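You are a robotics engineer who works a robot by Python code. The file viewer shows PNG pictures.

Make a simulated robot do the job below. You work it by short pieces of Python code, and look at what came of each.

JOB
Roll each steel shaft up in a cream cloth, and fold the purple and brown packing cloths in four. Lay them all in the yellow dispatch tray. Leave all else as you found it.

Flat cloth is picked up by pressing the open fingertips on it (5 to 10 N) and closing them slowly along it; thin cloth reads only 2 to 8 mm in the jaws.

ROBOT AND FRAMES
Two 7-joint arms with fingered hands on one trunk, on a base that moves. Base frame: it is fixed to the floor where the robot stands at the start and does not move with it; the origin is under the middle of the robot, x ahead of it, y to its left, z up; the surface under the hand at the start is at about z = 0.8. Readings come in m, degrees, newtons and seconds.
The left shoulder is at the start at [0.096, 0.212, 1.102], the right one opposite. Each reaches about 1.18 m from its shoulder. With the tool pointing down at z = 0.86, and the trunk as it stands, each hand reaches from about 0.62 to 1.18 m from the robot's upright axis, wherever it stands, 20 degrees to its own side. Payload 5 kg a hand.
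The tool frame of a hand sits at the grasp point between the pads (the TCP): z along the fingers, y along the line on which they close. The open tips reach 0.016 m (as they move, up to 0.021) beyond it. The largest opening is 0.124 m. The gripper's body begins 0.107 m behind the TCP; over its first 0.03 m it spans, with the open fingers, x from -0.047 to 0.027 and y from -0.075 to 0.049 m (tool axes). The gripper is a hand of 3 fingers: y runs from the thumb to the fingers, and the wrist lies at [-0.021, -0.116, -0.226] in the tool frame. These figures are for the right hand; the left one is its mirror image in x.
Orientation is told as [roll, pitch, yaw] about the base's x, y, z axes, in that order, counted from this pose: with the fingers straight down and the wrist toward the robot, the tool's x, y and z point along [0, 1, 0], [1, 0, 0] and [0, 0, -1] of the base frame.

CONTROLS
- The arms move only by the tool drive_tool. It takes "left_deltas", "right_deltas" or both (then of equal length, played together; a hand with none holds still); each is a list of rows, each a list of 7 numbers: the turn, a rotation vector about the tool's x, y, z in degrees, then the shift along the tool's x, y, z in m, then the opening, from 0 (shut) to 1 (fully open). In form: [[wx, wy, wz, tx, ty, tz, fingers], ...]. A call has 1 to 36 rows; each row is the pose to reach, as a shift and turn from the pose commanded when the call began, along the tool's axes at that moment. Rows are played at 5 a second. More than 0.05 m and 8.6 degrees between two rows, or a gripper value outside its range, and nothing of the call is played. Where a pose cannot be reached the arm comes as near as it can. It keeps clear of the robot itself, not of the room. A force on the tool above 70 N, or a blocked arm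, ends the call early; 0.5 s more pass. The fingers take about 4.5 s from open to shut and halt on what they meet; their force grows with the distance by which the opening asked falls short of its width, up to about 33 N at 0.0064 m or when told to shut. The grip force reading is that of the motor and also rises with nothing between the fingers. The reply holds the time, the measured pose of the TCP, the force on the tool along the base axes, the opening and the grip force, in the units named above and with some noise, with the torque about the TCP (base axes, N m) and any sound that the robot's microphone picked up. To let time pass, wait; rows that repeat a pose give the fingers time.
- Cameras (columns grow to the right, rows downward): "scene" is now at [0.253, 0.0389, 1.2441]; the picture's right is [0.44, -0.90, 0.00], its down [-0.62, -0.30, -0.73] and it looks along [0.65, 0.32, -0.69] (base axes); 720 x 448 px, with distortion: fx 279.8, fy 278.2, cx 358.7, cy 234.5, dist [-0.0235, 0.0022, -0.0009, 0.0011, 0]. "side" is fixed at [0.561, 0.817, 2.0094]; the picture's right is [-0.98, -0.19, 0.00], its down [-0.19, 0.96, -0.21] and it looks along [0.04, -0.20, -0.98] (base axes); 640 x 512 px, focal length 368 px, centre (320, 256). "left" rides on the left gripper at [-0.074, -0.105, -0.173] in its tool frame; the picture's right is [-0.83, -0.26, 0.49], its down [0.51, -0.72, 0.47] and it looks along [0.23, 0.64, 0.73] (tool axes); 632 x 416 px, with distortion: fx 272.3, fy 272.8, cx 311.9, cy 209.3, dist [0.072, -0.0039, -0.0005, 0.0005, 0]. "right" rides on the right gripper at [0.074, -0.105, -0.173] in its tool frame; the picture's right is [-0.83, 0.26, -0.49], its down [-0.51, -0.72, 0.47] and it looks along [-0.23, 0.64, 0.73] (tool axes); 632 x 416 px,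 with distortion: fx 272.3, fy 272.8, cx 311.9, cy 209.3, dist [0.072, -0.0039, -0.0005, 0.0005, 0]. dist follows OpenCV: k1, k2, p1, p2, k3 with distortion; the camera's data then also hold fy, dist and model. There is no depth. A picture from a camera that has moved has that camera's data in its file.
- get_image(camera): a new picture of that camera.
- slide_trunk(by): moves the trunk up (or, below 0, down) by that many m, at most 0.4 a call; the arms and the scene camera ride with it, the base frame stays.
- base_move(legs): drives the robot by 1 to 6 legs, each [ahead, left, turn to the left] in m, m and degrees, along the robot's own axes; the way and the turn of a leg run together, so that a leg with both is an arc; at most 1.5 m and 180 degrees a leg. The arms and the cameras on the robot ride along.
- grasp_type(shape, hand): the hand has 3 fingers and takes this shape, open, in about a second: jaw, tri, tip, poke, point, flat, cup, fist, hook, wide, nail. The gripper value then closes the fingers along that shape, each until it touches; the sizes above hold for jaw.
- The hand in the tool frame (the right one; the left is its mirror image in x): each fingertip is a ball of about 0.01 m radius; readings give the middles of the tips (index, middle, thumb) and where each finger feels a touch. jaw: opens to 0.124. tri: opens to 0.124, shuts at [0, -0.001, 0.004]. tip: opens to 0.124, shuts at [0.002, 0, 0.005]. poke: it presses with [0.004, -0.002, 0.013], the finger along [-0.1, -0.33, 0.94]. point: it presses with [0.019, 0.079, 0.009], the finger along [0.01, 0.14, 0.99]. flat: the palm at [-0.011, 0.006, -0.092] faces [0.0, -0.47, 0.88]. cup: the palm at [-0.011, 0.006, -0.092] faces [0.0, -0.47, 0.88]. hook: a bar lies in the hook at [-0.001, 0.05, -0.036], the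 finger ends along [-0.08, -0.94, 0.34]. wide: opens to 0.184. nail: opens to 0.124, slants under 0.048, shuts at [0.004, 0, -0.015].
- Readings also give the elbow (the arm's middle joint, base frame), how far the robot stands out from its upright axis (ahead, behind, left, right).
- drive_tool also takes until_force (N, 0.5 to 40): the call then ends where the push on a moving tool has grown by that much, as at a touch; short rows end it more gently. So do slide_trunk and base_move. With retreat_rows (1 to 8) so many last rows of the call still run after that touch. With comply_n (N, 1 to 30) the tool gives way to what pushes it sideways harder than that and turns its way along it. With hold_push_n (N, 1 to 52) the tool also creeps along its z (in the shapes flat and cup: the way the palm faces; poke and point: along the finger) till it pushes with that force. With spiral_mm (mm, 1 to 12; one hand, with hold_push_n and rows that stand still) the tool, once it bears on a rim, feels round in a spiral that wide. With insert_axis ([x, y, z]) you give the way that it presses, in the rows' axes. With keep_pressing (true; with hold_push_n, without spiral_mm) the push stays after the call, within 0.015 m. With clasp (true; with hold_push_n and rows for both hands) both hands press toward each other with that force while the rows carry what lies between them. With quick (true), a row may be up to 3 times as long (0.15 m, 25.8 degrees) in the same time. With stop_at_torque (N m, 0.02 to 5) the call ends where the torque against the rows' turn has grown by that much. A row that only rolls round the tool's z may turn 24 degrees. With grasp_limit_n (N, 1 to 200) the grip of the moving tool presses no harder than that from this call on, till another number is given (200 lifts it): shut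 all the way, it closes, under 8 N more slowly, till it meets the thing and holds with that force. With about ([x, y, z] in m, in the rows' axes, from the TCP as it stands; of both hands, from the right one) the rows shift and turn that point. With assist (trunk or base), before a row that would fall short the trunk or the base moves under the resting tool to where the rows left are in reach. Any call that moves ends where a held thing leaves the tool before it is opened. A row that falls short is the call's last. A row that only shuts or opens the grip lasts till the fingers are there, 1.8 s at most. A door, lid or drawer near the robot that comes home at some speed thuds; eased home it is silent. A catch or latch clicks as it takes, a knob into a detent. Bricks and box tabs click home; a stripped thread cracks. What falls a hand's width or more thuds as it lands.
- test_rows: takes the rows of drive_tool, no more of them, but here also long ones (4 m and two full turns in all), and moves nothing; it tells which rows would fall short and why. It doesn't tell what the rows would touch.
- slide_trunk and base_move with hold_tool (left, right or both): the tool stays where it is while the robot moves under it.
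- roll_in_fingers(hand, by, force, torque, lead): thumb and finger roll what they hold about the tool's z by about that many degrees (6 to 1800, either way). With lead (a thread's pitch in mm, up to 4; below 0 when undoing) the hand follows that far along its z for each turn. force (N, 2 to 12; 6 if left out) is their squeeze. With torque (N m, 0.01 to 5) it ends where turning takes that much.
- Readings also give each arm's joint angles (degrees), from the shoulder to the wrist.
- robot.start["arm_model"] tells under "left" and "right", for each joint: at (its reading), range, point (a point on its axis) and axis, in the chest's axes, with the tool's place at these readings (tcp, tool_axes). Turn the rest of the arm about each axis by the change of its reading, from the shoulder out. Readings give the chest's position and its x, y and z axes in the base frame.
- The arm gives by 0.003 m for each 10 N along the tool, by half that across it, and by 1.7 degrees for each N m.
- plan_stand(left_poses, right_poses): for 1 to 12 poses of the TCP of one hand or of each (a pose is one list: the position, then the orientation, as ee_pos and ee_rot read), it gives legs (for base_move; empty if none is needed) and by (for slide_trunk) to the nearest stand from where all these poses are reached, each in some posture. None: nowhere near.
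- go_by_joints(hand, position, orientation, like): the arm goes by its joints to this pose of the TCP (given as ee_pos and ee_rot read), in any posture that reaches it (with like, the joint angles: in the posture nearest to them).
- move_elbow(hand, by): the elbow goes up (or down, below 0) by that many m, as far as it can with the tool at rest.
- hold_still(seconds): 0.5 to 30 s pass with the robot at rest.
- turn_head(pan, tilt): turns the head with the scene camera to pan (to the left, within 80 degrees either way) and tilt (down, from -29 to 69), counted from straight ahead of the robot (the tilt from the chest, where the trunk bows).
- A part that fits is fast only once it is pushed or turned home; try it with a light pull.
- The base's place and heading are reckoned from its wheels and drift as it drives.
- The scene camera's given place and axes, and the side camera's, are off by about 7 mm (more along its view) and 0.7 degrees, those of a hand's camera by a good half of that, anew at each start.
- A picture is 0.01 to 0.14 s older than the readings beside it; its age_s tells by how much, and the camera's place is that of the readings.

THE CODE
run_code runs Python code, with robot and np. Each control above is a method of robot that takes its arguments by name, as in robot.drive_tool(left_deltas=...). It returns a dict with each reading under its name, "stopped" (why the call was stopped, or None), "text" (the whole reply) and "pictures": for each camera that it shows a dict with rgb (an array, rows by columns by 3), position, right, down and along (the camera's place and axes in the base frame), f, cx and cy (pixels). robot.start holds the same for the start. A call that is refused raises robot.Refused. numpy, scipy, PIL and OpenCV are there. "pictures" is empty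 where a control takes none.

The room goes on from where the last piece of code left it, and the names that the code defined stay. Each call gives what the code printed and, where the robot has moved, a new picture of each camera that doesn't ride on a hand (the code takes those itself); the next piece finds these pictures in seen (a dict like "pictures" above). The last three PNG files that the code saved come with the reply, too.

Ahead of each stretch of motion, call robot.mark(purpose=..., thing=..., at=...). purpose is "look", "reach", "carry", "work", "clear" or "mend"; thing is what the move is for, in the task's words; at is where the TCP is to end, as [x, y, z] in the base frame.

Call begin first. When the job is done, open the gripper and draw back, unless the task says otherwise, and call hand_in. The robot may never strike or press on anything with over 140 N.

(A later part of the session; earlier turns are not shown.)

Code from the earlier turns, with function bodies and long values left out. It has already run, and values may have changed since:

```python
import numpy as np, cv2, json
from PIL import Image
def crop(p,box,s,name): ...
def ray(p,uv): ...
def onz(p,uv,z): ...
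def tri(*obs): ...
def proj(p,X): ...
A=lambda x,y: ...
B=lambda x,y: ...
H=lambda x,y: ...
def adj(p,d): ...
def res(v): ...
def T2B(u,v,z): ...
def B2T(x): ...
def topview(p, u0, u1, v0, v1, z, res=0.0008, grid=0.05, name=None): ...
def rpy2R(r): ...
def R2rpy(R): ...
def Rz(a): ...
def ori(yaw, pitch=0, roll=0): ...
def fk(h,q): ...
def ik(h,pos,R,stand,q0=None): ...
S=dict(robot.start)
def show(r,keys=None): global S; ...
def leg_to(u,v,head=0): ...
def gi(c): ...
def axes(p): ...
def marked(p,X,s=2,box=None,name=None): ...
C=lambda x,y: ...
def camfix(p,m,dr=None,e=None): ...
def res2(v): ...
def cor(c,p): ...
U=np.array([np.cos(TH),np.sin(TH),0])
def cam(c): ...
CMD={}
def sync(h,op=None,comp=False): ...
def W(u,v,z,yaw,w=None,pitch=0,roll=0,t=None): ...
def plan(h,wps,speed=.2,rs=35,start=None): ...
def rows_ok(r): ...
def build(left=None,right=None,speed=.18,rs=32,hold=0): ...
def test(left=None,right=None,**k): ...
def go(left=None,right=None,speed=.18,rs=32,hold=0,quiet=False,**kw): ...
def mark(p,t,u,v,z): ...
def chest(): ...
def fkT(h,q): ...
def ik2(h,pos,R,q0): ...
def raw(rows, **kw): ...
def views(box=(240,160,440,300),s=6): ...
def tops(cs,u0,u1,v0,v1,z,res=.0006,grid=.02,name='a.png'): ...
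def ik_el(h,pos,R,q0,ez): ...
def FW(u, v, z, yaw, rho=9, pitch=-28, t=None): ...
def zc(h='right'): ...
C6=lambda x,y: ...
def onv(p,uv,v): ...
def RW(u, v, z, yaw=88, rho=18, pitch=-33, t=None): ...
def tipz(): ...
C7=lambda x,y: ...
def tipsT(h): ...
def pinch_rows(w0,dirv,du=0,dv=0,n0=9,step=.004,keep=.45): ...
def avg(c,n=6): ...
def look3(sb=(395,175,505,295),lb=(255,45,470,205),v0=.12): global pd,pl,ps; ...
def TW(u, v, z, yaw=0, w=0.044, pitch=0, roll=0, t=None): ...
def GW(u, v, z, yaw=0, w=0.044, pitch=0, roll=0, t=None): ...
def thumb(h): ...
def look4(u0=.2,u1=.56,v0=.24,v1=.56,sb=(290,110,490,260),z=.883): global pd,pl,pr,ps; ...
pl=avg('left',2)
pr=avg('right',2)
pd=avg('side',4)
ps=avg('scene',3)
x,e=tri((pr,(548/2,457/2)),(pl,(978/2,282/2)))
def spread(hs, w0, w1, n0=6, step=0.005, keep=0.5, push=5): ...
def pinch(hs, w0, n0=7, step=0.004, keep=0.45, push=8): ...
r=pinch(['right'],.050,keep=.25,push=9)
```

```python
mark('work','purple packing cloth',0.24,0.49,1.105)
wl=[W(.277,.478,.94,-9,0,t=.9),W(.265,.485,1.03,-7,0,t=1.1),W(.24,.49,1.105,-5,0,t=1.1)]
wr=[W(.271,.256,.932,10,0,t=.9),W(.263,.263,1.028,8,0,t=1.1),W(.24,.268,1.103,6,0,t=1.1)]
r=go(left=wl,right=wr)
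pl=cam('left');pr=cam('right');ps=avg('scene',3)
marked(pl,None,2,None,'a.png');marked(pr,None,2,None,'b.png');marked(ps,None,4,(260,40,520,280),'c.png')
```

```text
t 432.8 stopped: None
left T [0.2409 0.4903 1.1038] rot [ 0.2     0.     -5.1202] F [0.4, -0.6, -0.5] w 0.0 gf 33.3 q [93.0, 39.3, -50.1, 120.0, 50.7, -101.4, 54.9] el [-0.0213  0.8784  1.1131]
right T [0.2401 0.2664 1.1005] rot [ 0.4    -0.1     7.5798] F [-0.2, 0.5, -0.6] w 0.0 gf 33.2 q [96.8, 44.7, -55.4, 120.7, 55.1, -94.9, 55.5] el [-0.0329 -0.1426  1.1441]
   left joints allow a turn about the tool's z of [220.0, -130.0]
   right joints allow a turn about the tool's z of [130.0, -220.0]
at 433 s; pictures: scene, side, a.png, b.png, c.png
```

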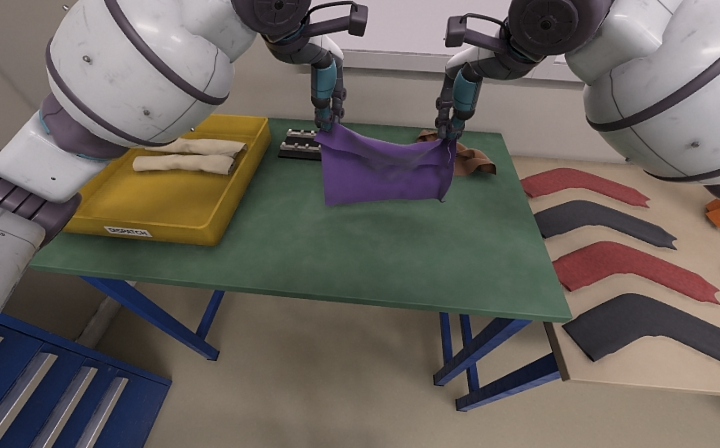

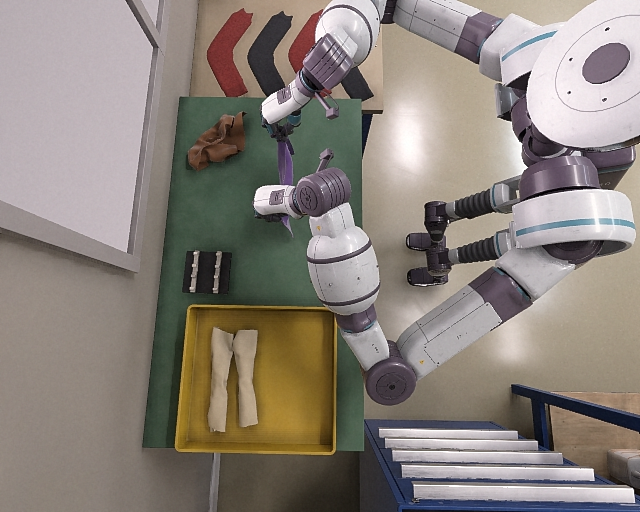

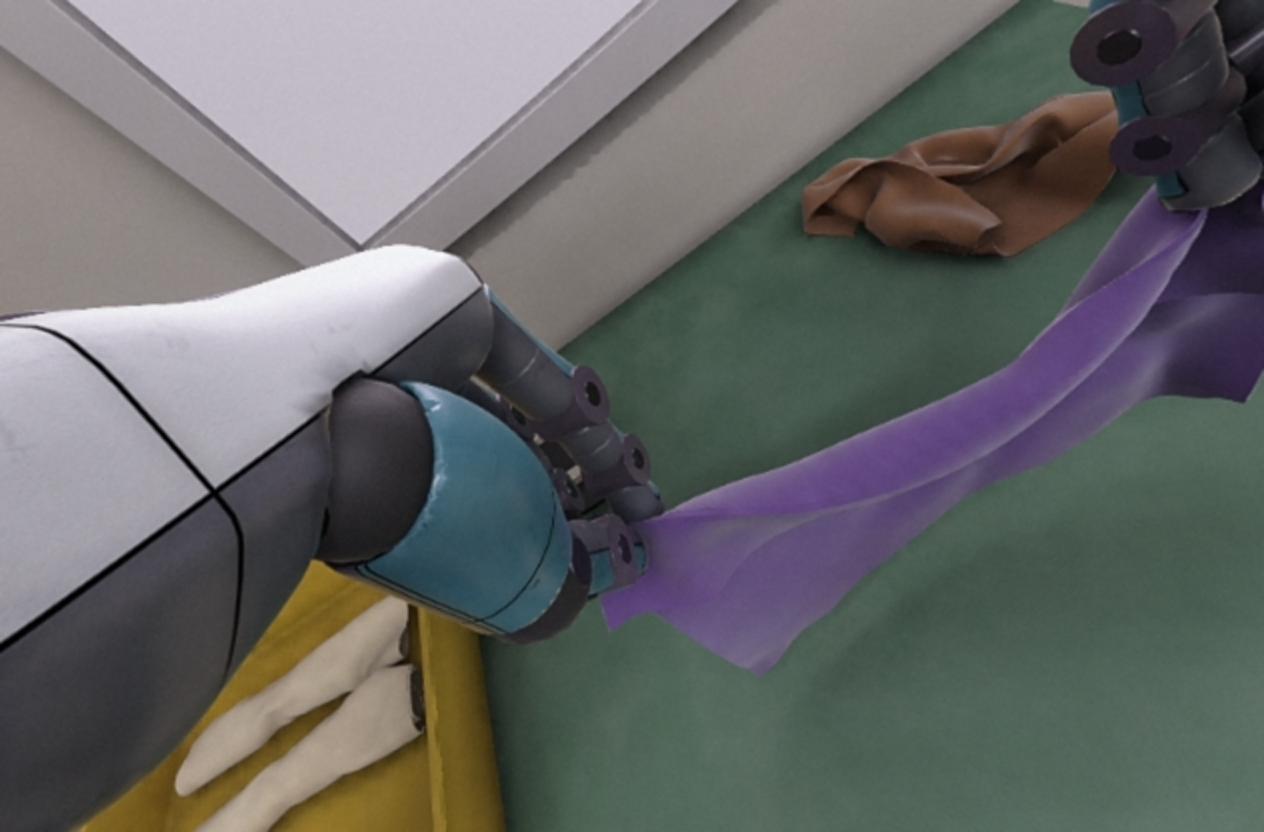

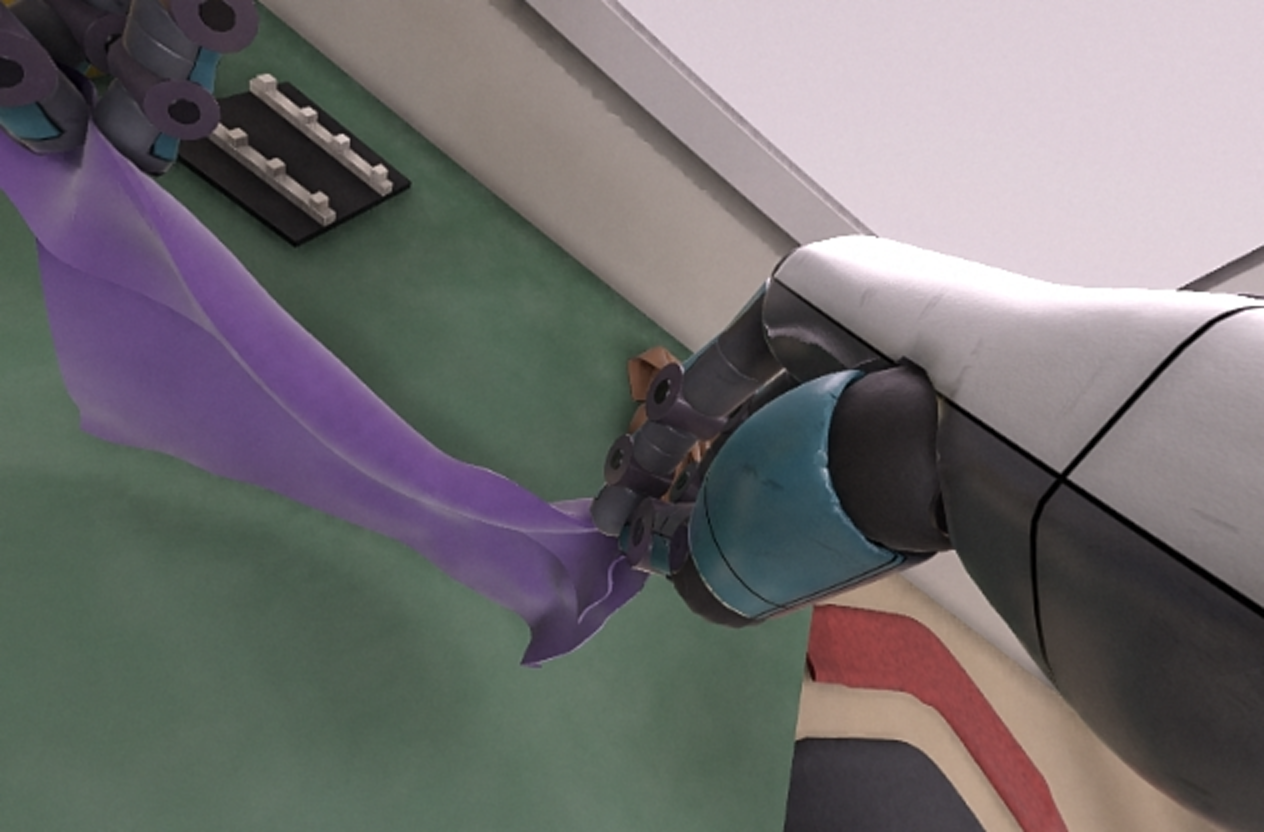

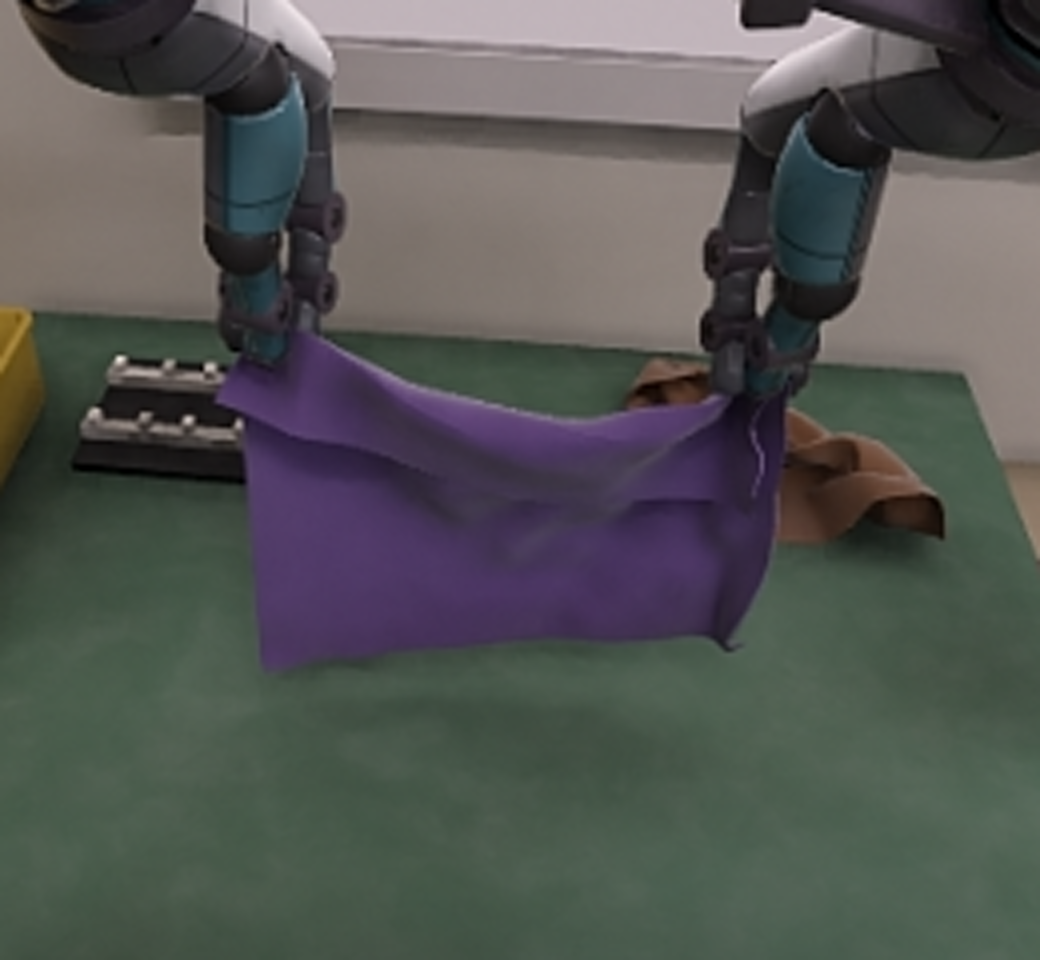

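```python
def SC(x,y,x0=260,y0=40,s=4): return (x0+(x+.5)/s-.5,y0+(y+.5)/s-.5)
def T3(*o):
    x,e=tri(*o);print(B2T(x),np.round(e,4));return B2T(x)
print('D');T3((ps,SC(265,672)),(pl,H(762,675)),(pr,H(82,430)))
print('C');T3((ps,SC(738,645)),(pr,H(522,665)))
print('C kink');T3((ps,SC(712,636)),(pr,H(527,625)),(pl,H(1152,397)))
print('A');T3((ps,SC(218,400)),(pl,H(610,630)))
print('B');T3((ps,SC(752,497)),(pr,H(578,622)))
```

```text
D
[0.2233 0.508  0.8955] [0.0018 0.0036 0.0035]
C
[0.2222 0.2406 0.947 ] [0.0026 0.0026]
C kink
[0.2461 0.2472 0.93  ] [0.0008 0.0022 0.0018]
A
[0.2207 0.514  1.0815] [0.0005 0.0005]
B
[0.2172 0.2569 1.0508] [0.0009 0.0009]
at 433 s; pictures: none, as the robot has not moved
```

```python
mark('work','purple packing cloth',0.345,0.497,0.99)
wl=[W(.238,.496,1.098,-5,0,t=.9),W(.25,.497,1.08,-5,0,t=.6),W(.287,.497,1.048,-5,0,t=.8),W(.345,.497,.99,-5,0,t=1.3)]
wr=[W(.238,.262,1.068,20,0,t=.9),W(.25,.261,1.046,22,0,t=.6),W(.287,.261,1.014,22,0,t=.8),W(.345,.261,.957,20,0,t=1.3)]
r=go(left=wl,right=wr)
look4(.17,.41,.20,.56,sb=(290,100,490,260))
```

```text
t 437.7 stopped: None
left T [0.3452 0.497  0.9894] rot [ 0.1     0.     -5.2202] F [0.5, -0.5, -0.2] w 0.0 gf 32.8 q [87.2, 36.6, -54.8, 104.4, 42.2, -86.2, 47.0] el [-0.0261  0.8579  1.0691]
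right T [0.3451 0.2623 0.9546] rot [ 0.1    -0.2    21.7798] F [-0.2, 0.7, 0.4] w 0.0 gf 32.9 q [88.0, 42.3, -59.8, 102.7, 52.3, -71.8, 32.1] el [-0.042  -0.1254  1.0848]
   left joints allow a turn about the tool's z of [210.0, -130.0]
   right joints allow a turn about the tool's z of [140.0, -190.0]
at 438 s; pictures: scene, side, a.png, b.png, c.png
```

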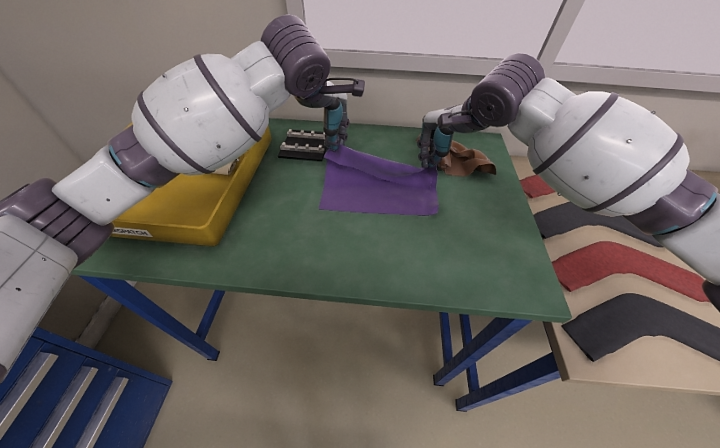

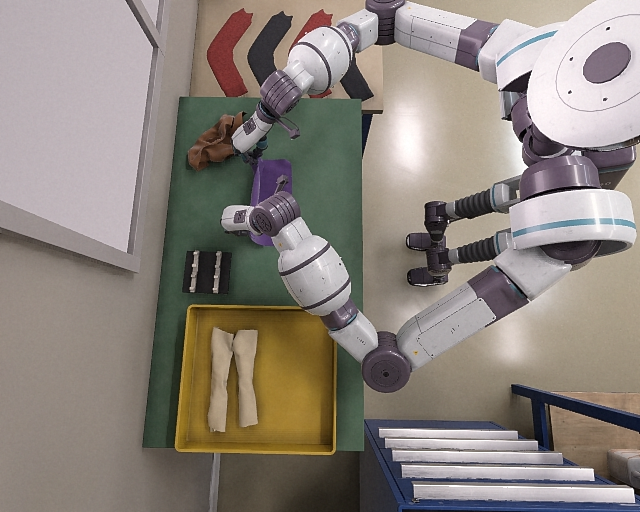

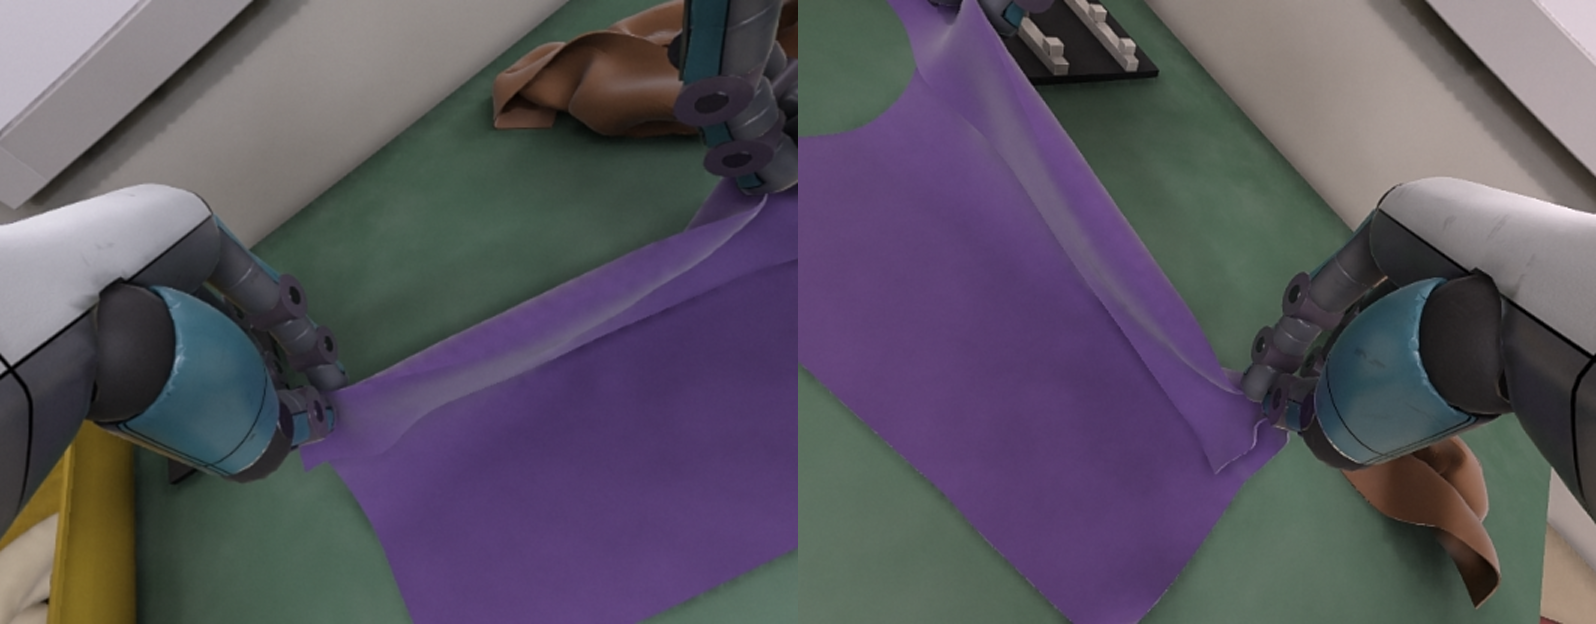

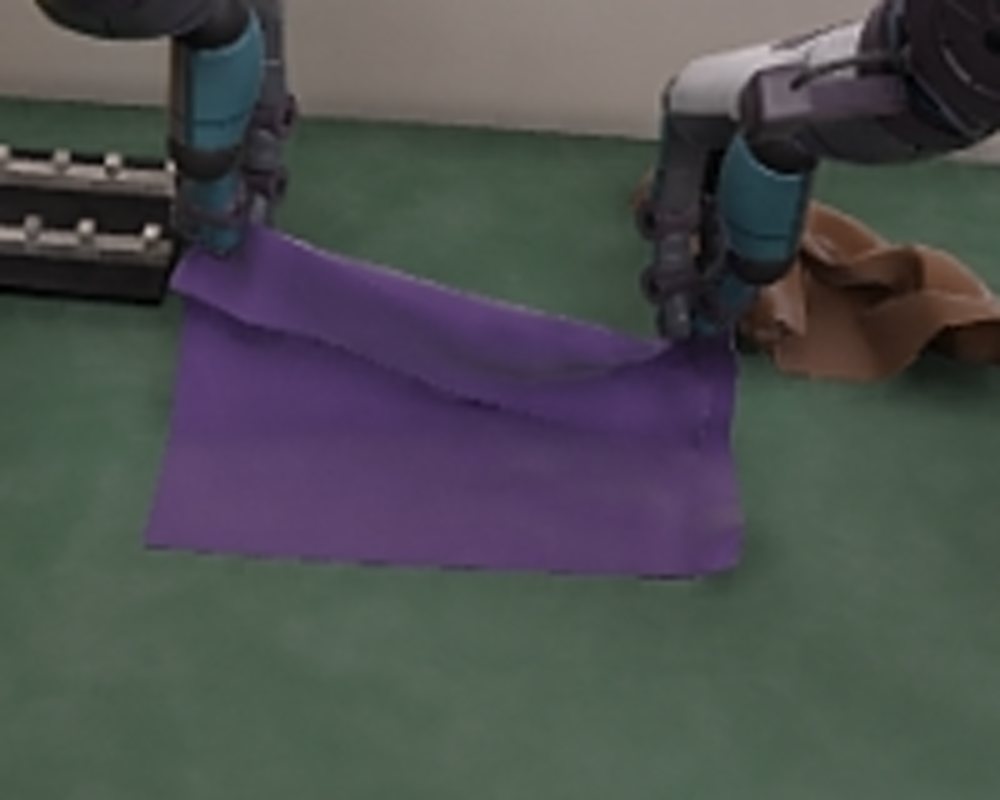

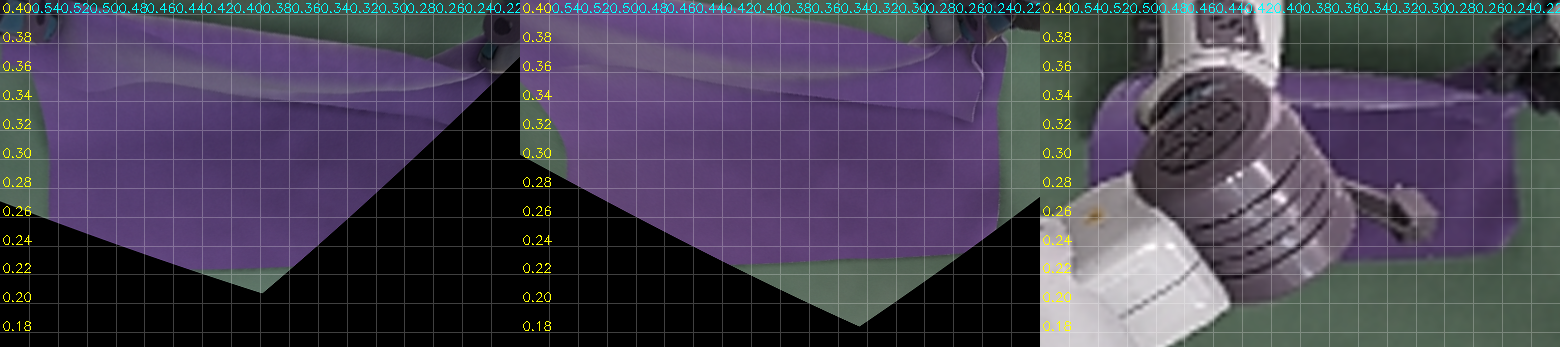

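```python
ps=avg('scene',8);pd=avg('side',8)
marked(ps,None,8,(310,135,450,225),'a.png')
Image.fromarray(np.hstack([topview(ps,.19,.39,.20,.56,.883,.0005,.02),topview(pd,.19,.39,.20,.56,.883,.0005,.02)])).save('b.png')
def LR(x,y): return ((100+(x+.5)/1.5-.5,(y+.5)/1.5-.5) if x<798 else ((x-798+.5)/1.5-.5,(y+.5)/1.5-.5))
def SB(x,y,x0=290,y0=100): return SC(x,y,x0,y0,5)
print('B');T3((ps,SB(700,450)),(pr,LR(1216,473)))
print('A');T3((ps,SB(170,288)),(pl,LR(305,470)))
print('D',B2T(onz(ps,SB(145,548),.883)))
```

```text
B
[0.3259 0.2487 0.8846] [0.0016 0.0016]
A
[0.3303 0.5253 0.9602] [0.0009 0.0009]
D [0.2261 0.5268 0.883 ]
at 438 s; pictures: a.png, b.png
```

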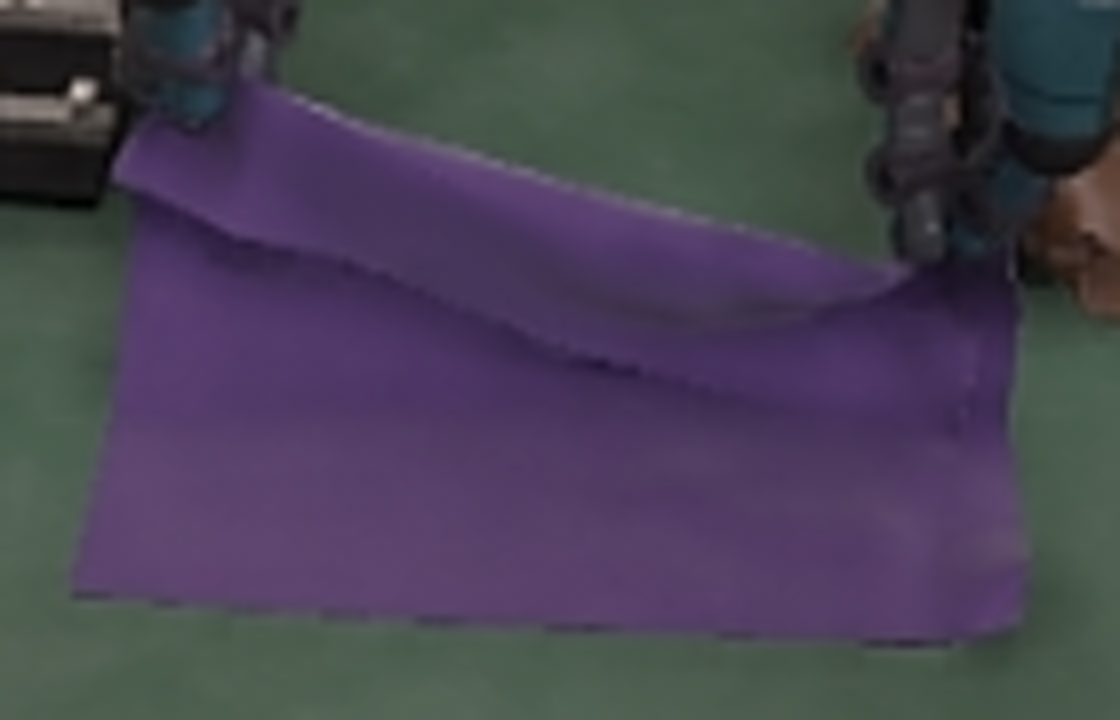

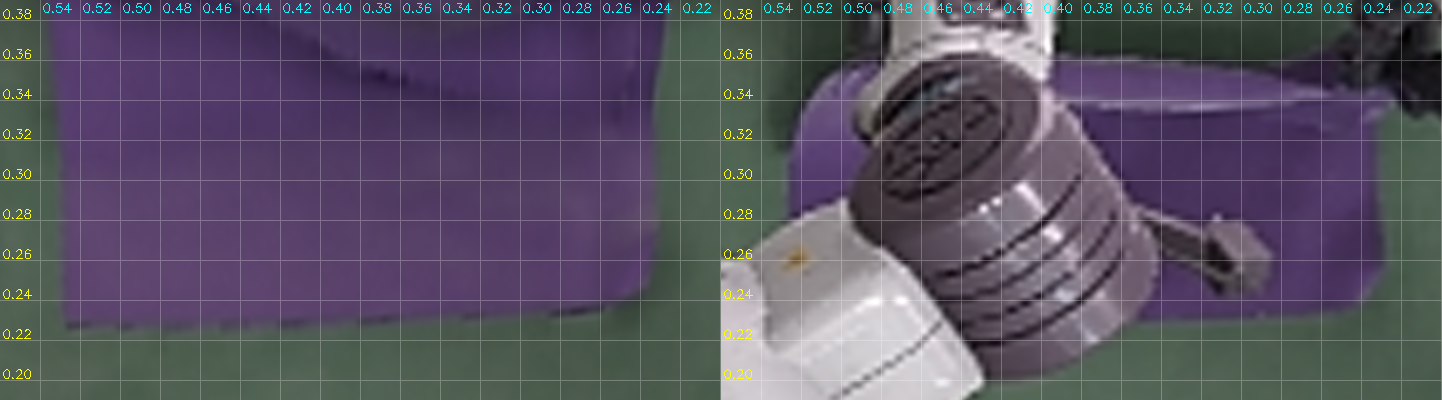

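```python
mark('work','purple packing cloth',0.246,0.497,0.95)
wl=[W(.32,.497,.984,-5,0,t=.7),W(.275,.497,.967,-5,0,t=.8),W(.246,.497,.950,-5,0,t=.8)]
wr=[W(.322,.261,.965,18,0,t=.7),W(.282,.260,.967,15,0,t=.8),W(.256,.259,.963,13,0,t=.8)]
r=go(left=wl,right=wr)
look4(.15,.39,.20,.56,sb=(290,120,490,260))
```

```text
t 440.6 stopped: None
left T [0.2466 0.4971 0.9495] rot [ 0.     -0.1    -5.2202] F [0.6, -0.6, -0.3] w 0.0 gf 33.2 q [80.0, 42.4, -55.4, 119.4, 38.7, -88.6, 55.0] el [-0.0749  0.8972  1.0421]
right T [0.2563 0.2584 0.961 ] rot [ 0.4    -0.3    14.6798] F [0.0, 0.5, 0.0] w 0.0 gf 33.6 q [84.8, 47.7, -59.2, 118.1, 47.0, -79.1, 47.4] el [-0.0765 -0.1602  1.082 ]
   left joints allow a turn about the tool's z of [230.0, -100.0]
   right joints allow a turn about the tool's z of [120.0, -220.0]
at 441 s; pictures: scene, side, a.png, b.png, c.png
```

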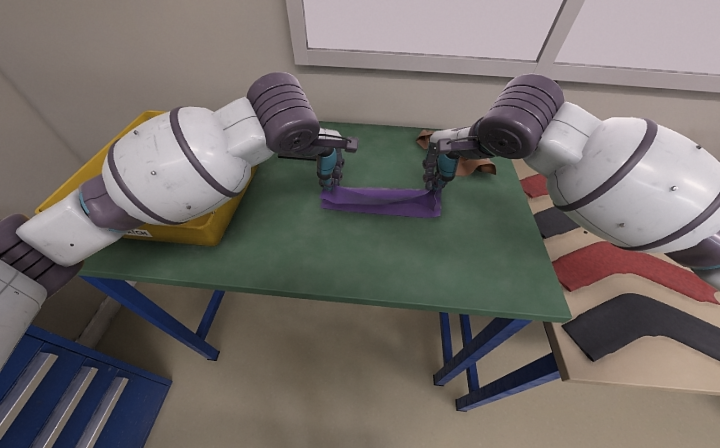

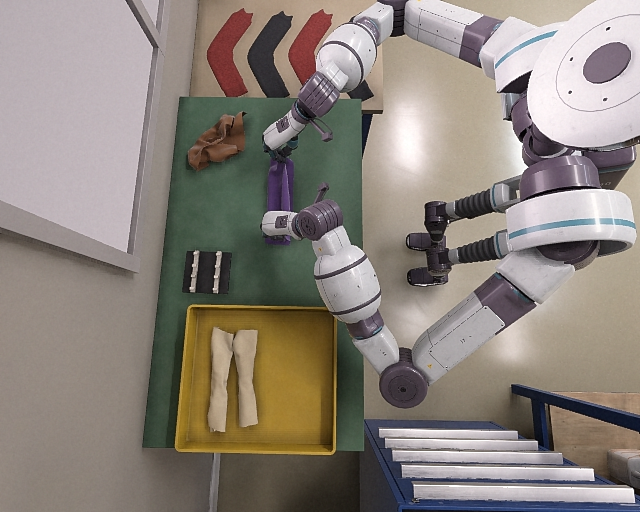

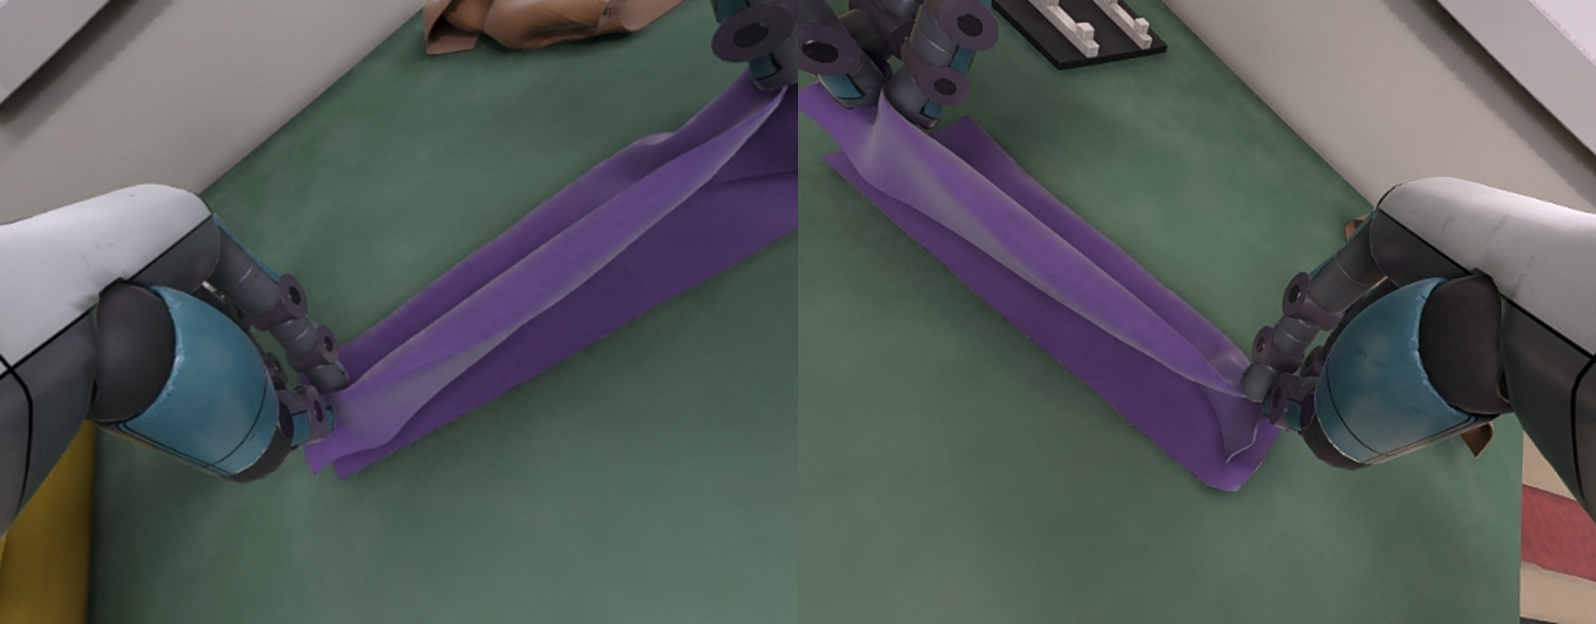

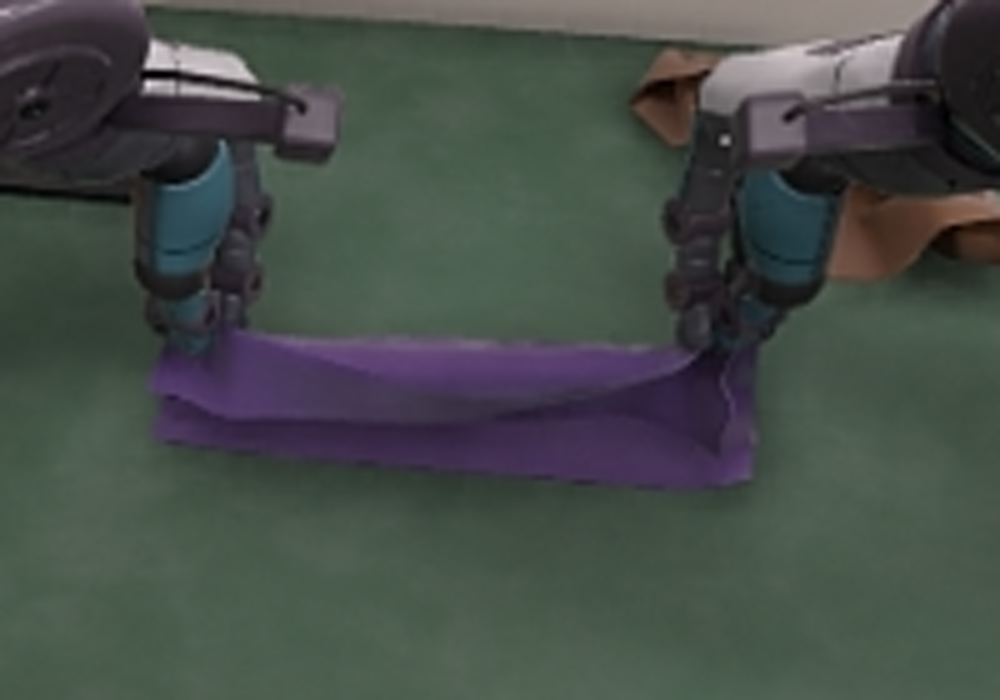

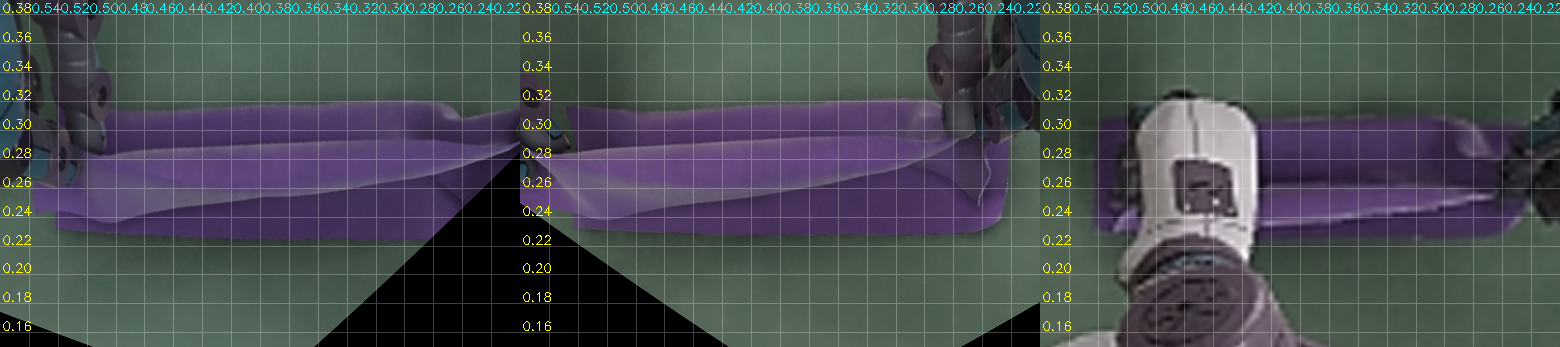

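```python
ps=avg('scene',8);pl=avg('left',4);pr=avg('right',4)
def onu(p,uv,u):
    o,d=ray(p,uv);return B2T(o+d*((u-B2T(o)[0])/(d@U)))
print('crest',onu(ps,SB(450,415,290,120),.24),'ridge',onu(ps,SB(450,342,290,120),.255))
print('B');T3((ps,SB(718,455,290,120)),(pr,LR(1227,462)))
print('A');T3((ps,SB(150,385,290,120)),(pl,LR(315,472)))
print('kink');T3((ps,SB(215,418,290,120)),(pl,LR(380,447)),(pr,LR(868,182)))
def stretch(im):
    g=im.astype(float);lo,hi=np.percentile(g,1),np.percentile(g,99.5);return np.clip((g-lo)/(hi-lo)*255,0,255).astype(np.uint8)
Image.fromarray(stretch(marked(ps,None,9,(312,175,450,225)))).save('a.png')
Image.fromarray(stretch(marked(pl,None,3.5,(280,30,632,340)))).save('b.png')
Image.fromarray(stretch(marked(pr,None,3.5,(0,40,352,350)))).save('c.png')
```

```text
crest [0.24   0.3792 0.9084] ridge [0.255  0.3824 0.9414]
B
[0.245  0.2459 0.8905] [0.0018 0.0018]
A
[0.2256 0.5183 0.9261] [0.0019 0.0019]
kink
[0.2299 0.4878 0.9013] [0.0042 0.0035 0.0011]
at 441 s; pictures: a.png, b.png, c.png
```

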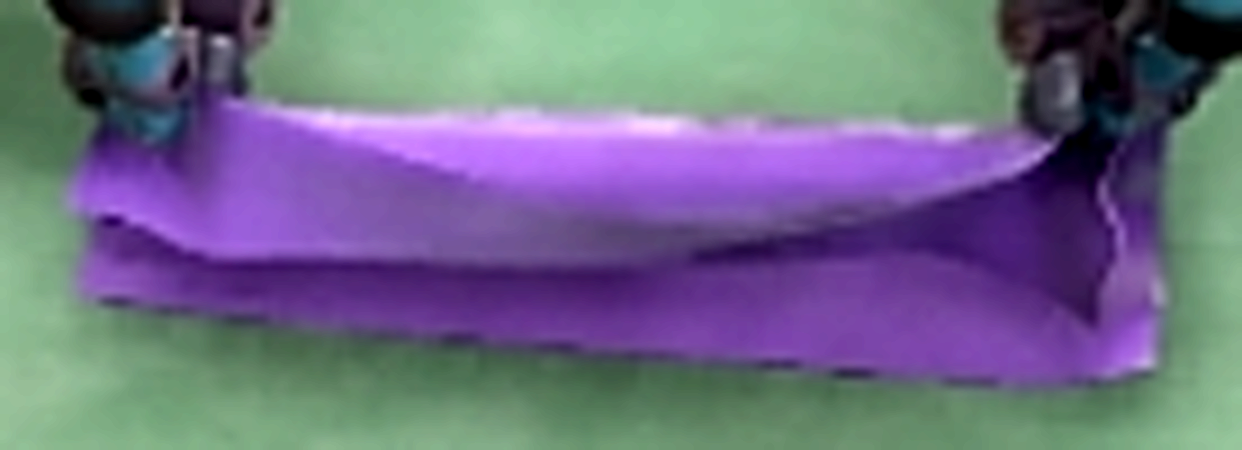

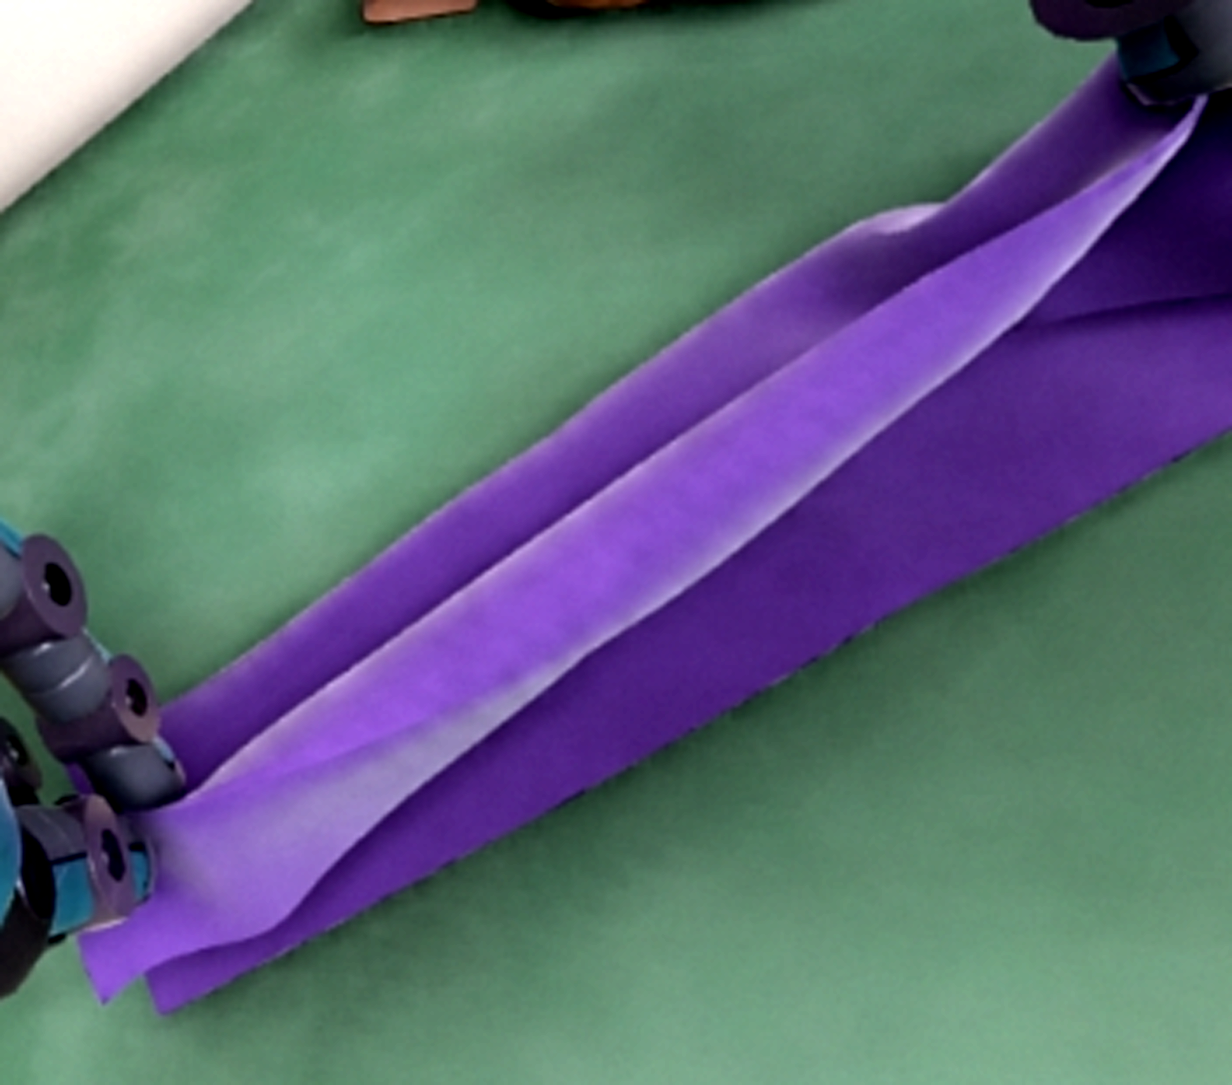

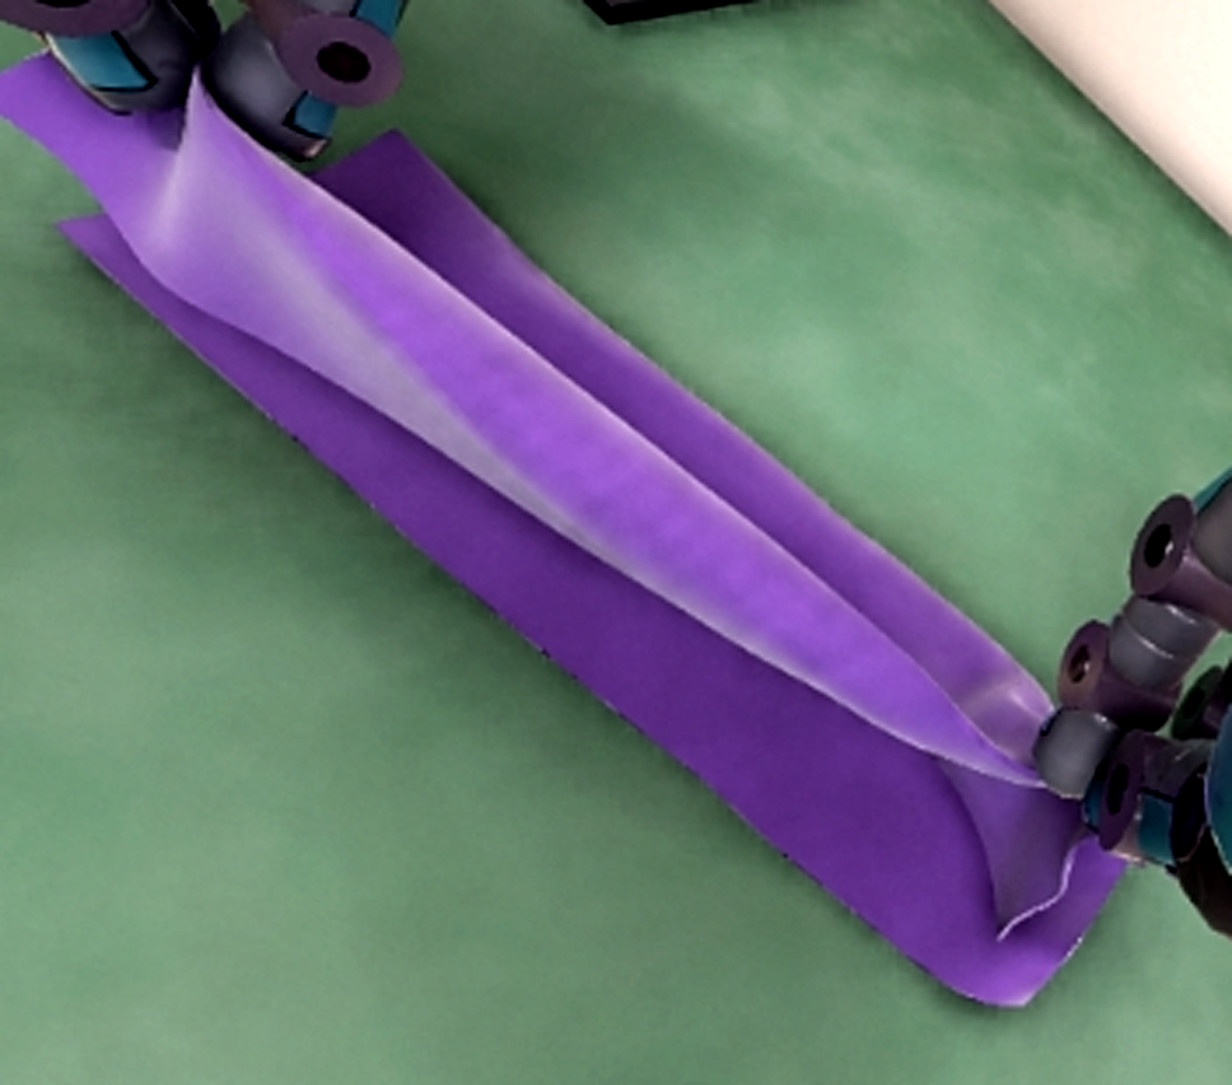

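```python
r=go(left=[W(.247,.498,.966,-5,0,t=.7),W(.240,.498,.967,-5,0,t=.5)],right=[W(.254,.258,.984,12,0,t=.7),W(.243,.258,.986,11,0,t=.5)],hold=1)
def look5(sb=(312,150,450,230),u0=.19,u1=.39,v0=.20,v1=.56,z=.883):
    global ps,pl,pr,pd
    ps=avg('scene',6);pl=avg('left',2);pr=avg('right',2);pd=avg('side',4)
    Image.fromarray(stretch(marked(ps,None,9,sb))).save('a.png')
    Image.fromarray(np.hstack([stretch(marked(pl,None,2.2,(280,20,632,360))),stretch(marked(pr,None,2.2,(0,20,352,360)))])).save('b.png')
    Image.fromarray(np.vstack([np.hstack([stretch(topview(p,u0,u1,v0,v1,z,(v1-v0)/700,.02)) for p in q]) for q in((pl,pr),(ps,pd))])).save('c.png')
look5()
```

```text
t 442.3 stopped: None
left T [0.2403 0.498  0.9661] rot [ 0.      0.     -5.2202] F [0.7, -0.5, -0.8] w 0.0 gf 33.4 q [81.3, 42.8, -55.0, 120.7, 40.3, -90.1, 55.5] el [-0.0714  0.8993  1.0511]
right T [0.2432 0.256  0.983 ] rot [ 0.3    -0.2    12.7798] F [0.3, 0.7, -0.3] w 0.0 gf 33.0 q [85.8, 48.1, -58.0, 120.7, 47.7, -82.7, 50.0] el [-0.0762 -0.1632  1.089 ]
   left joints allow a turn about the tool's z of [230.0, -100.0]
   right joints allow a turn about the tool's z of [110.0, -220.0]
at 442 s; pictures: scene, side, a.png, b.png, c.png
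```

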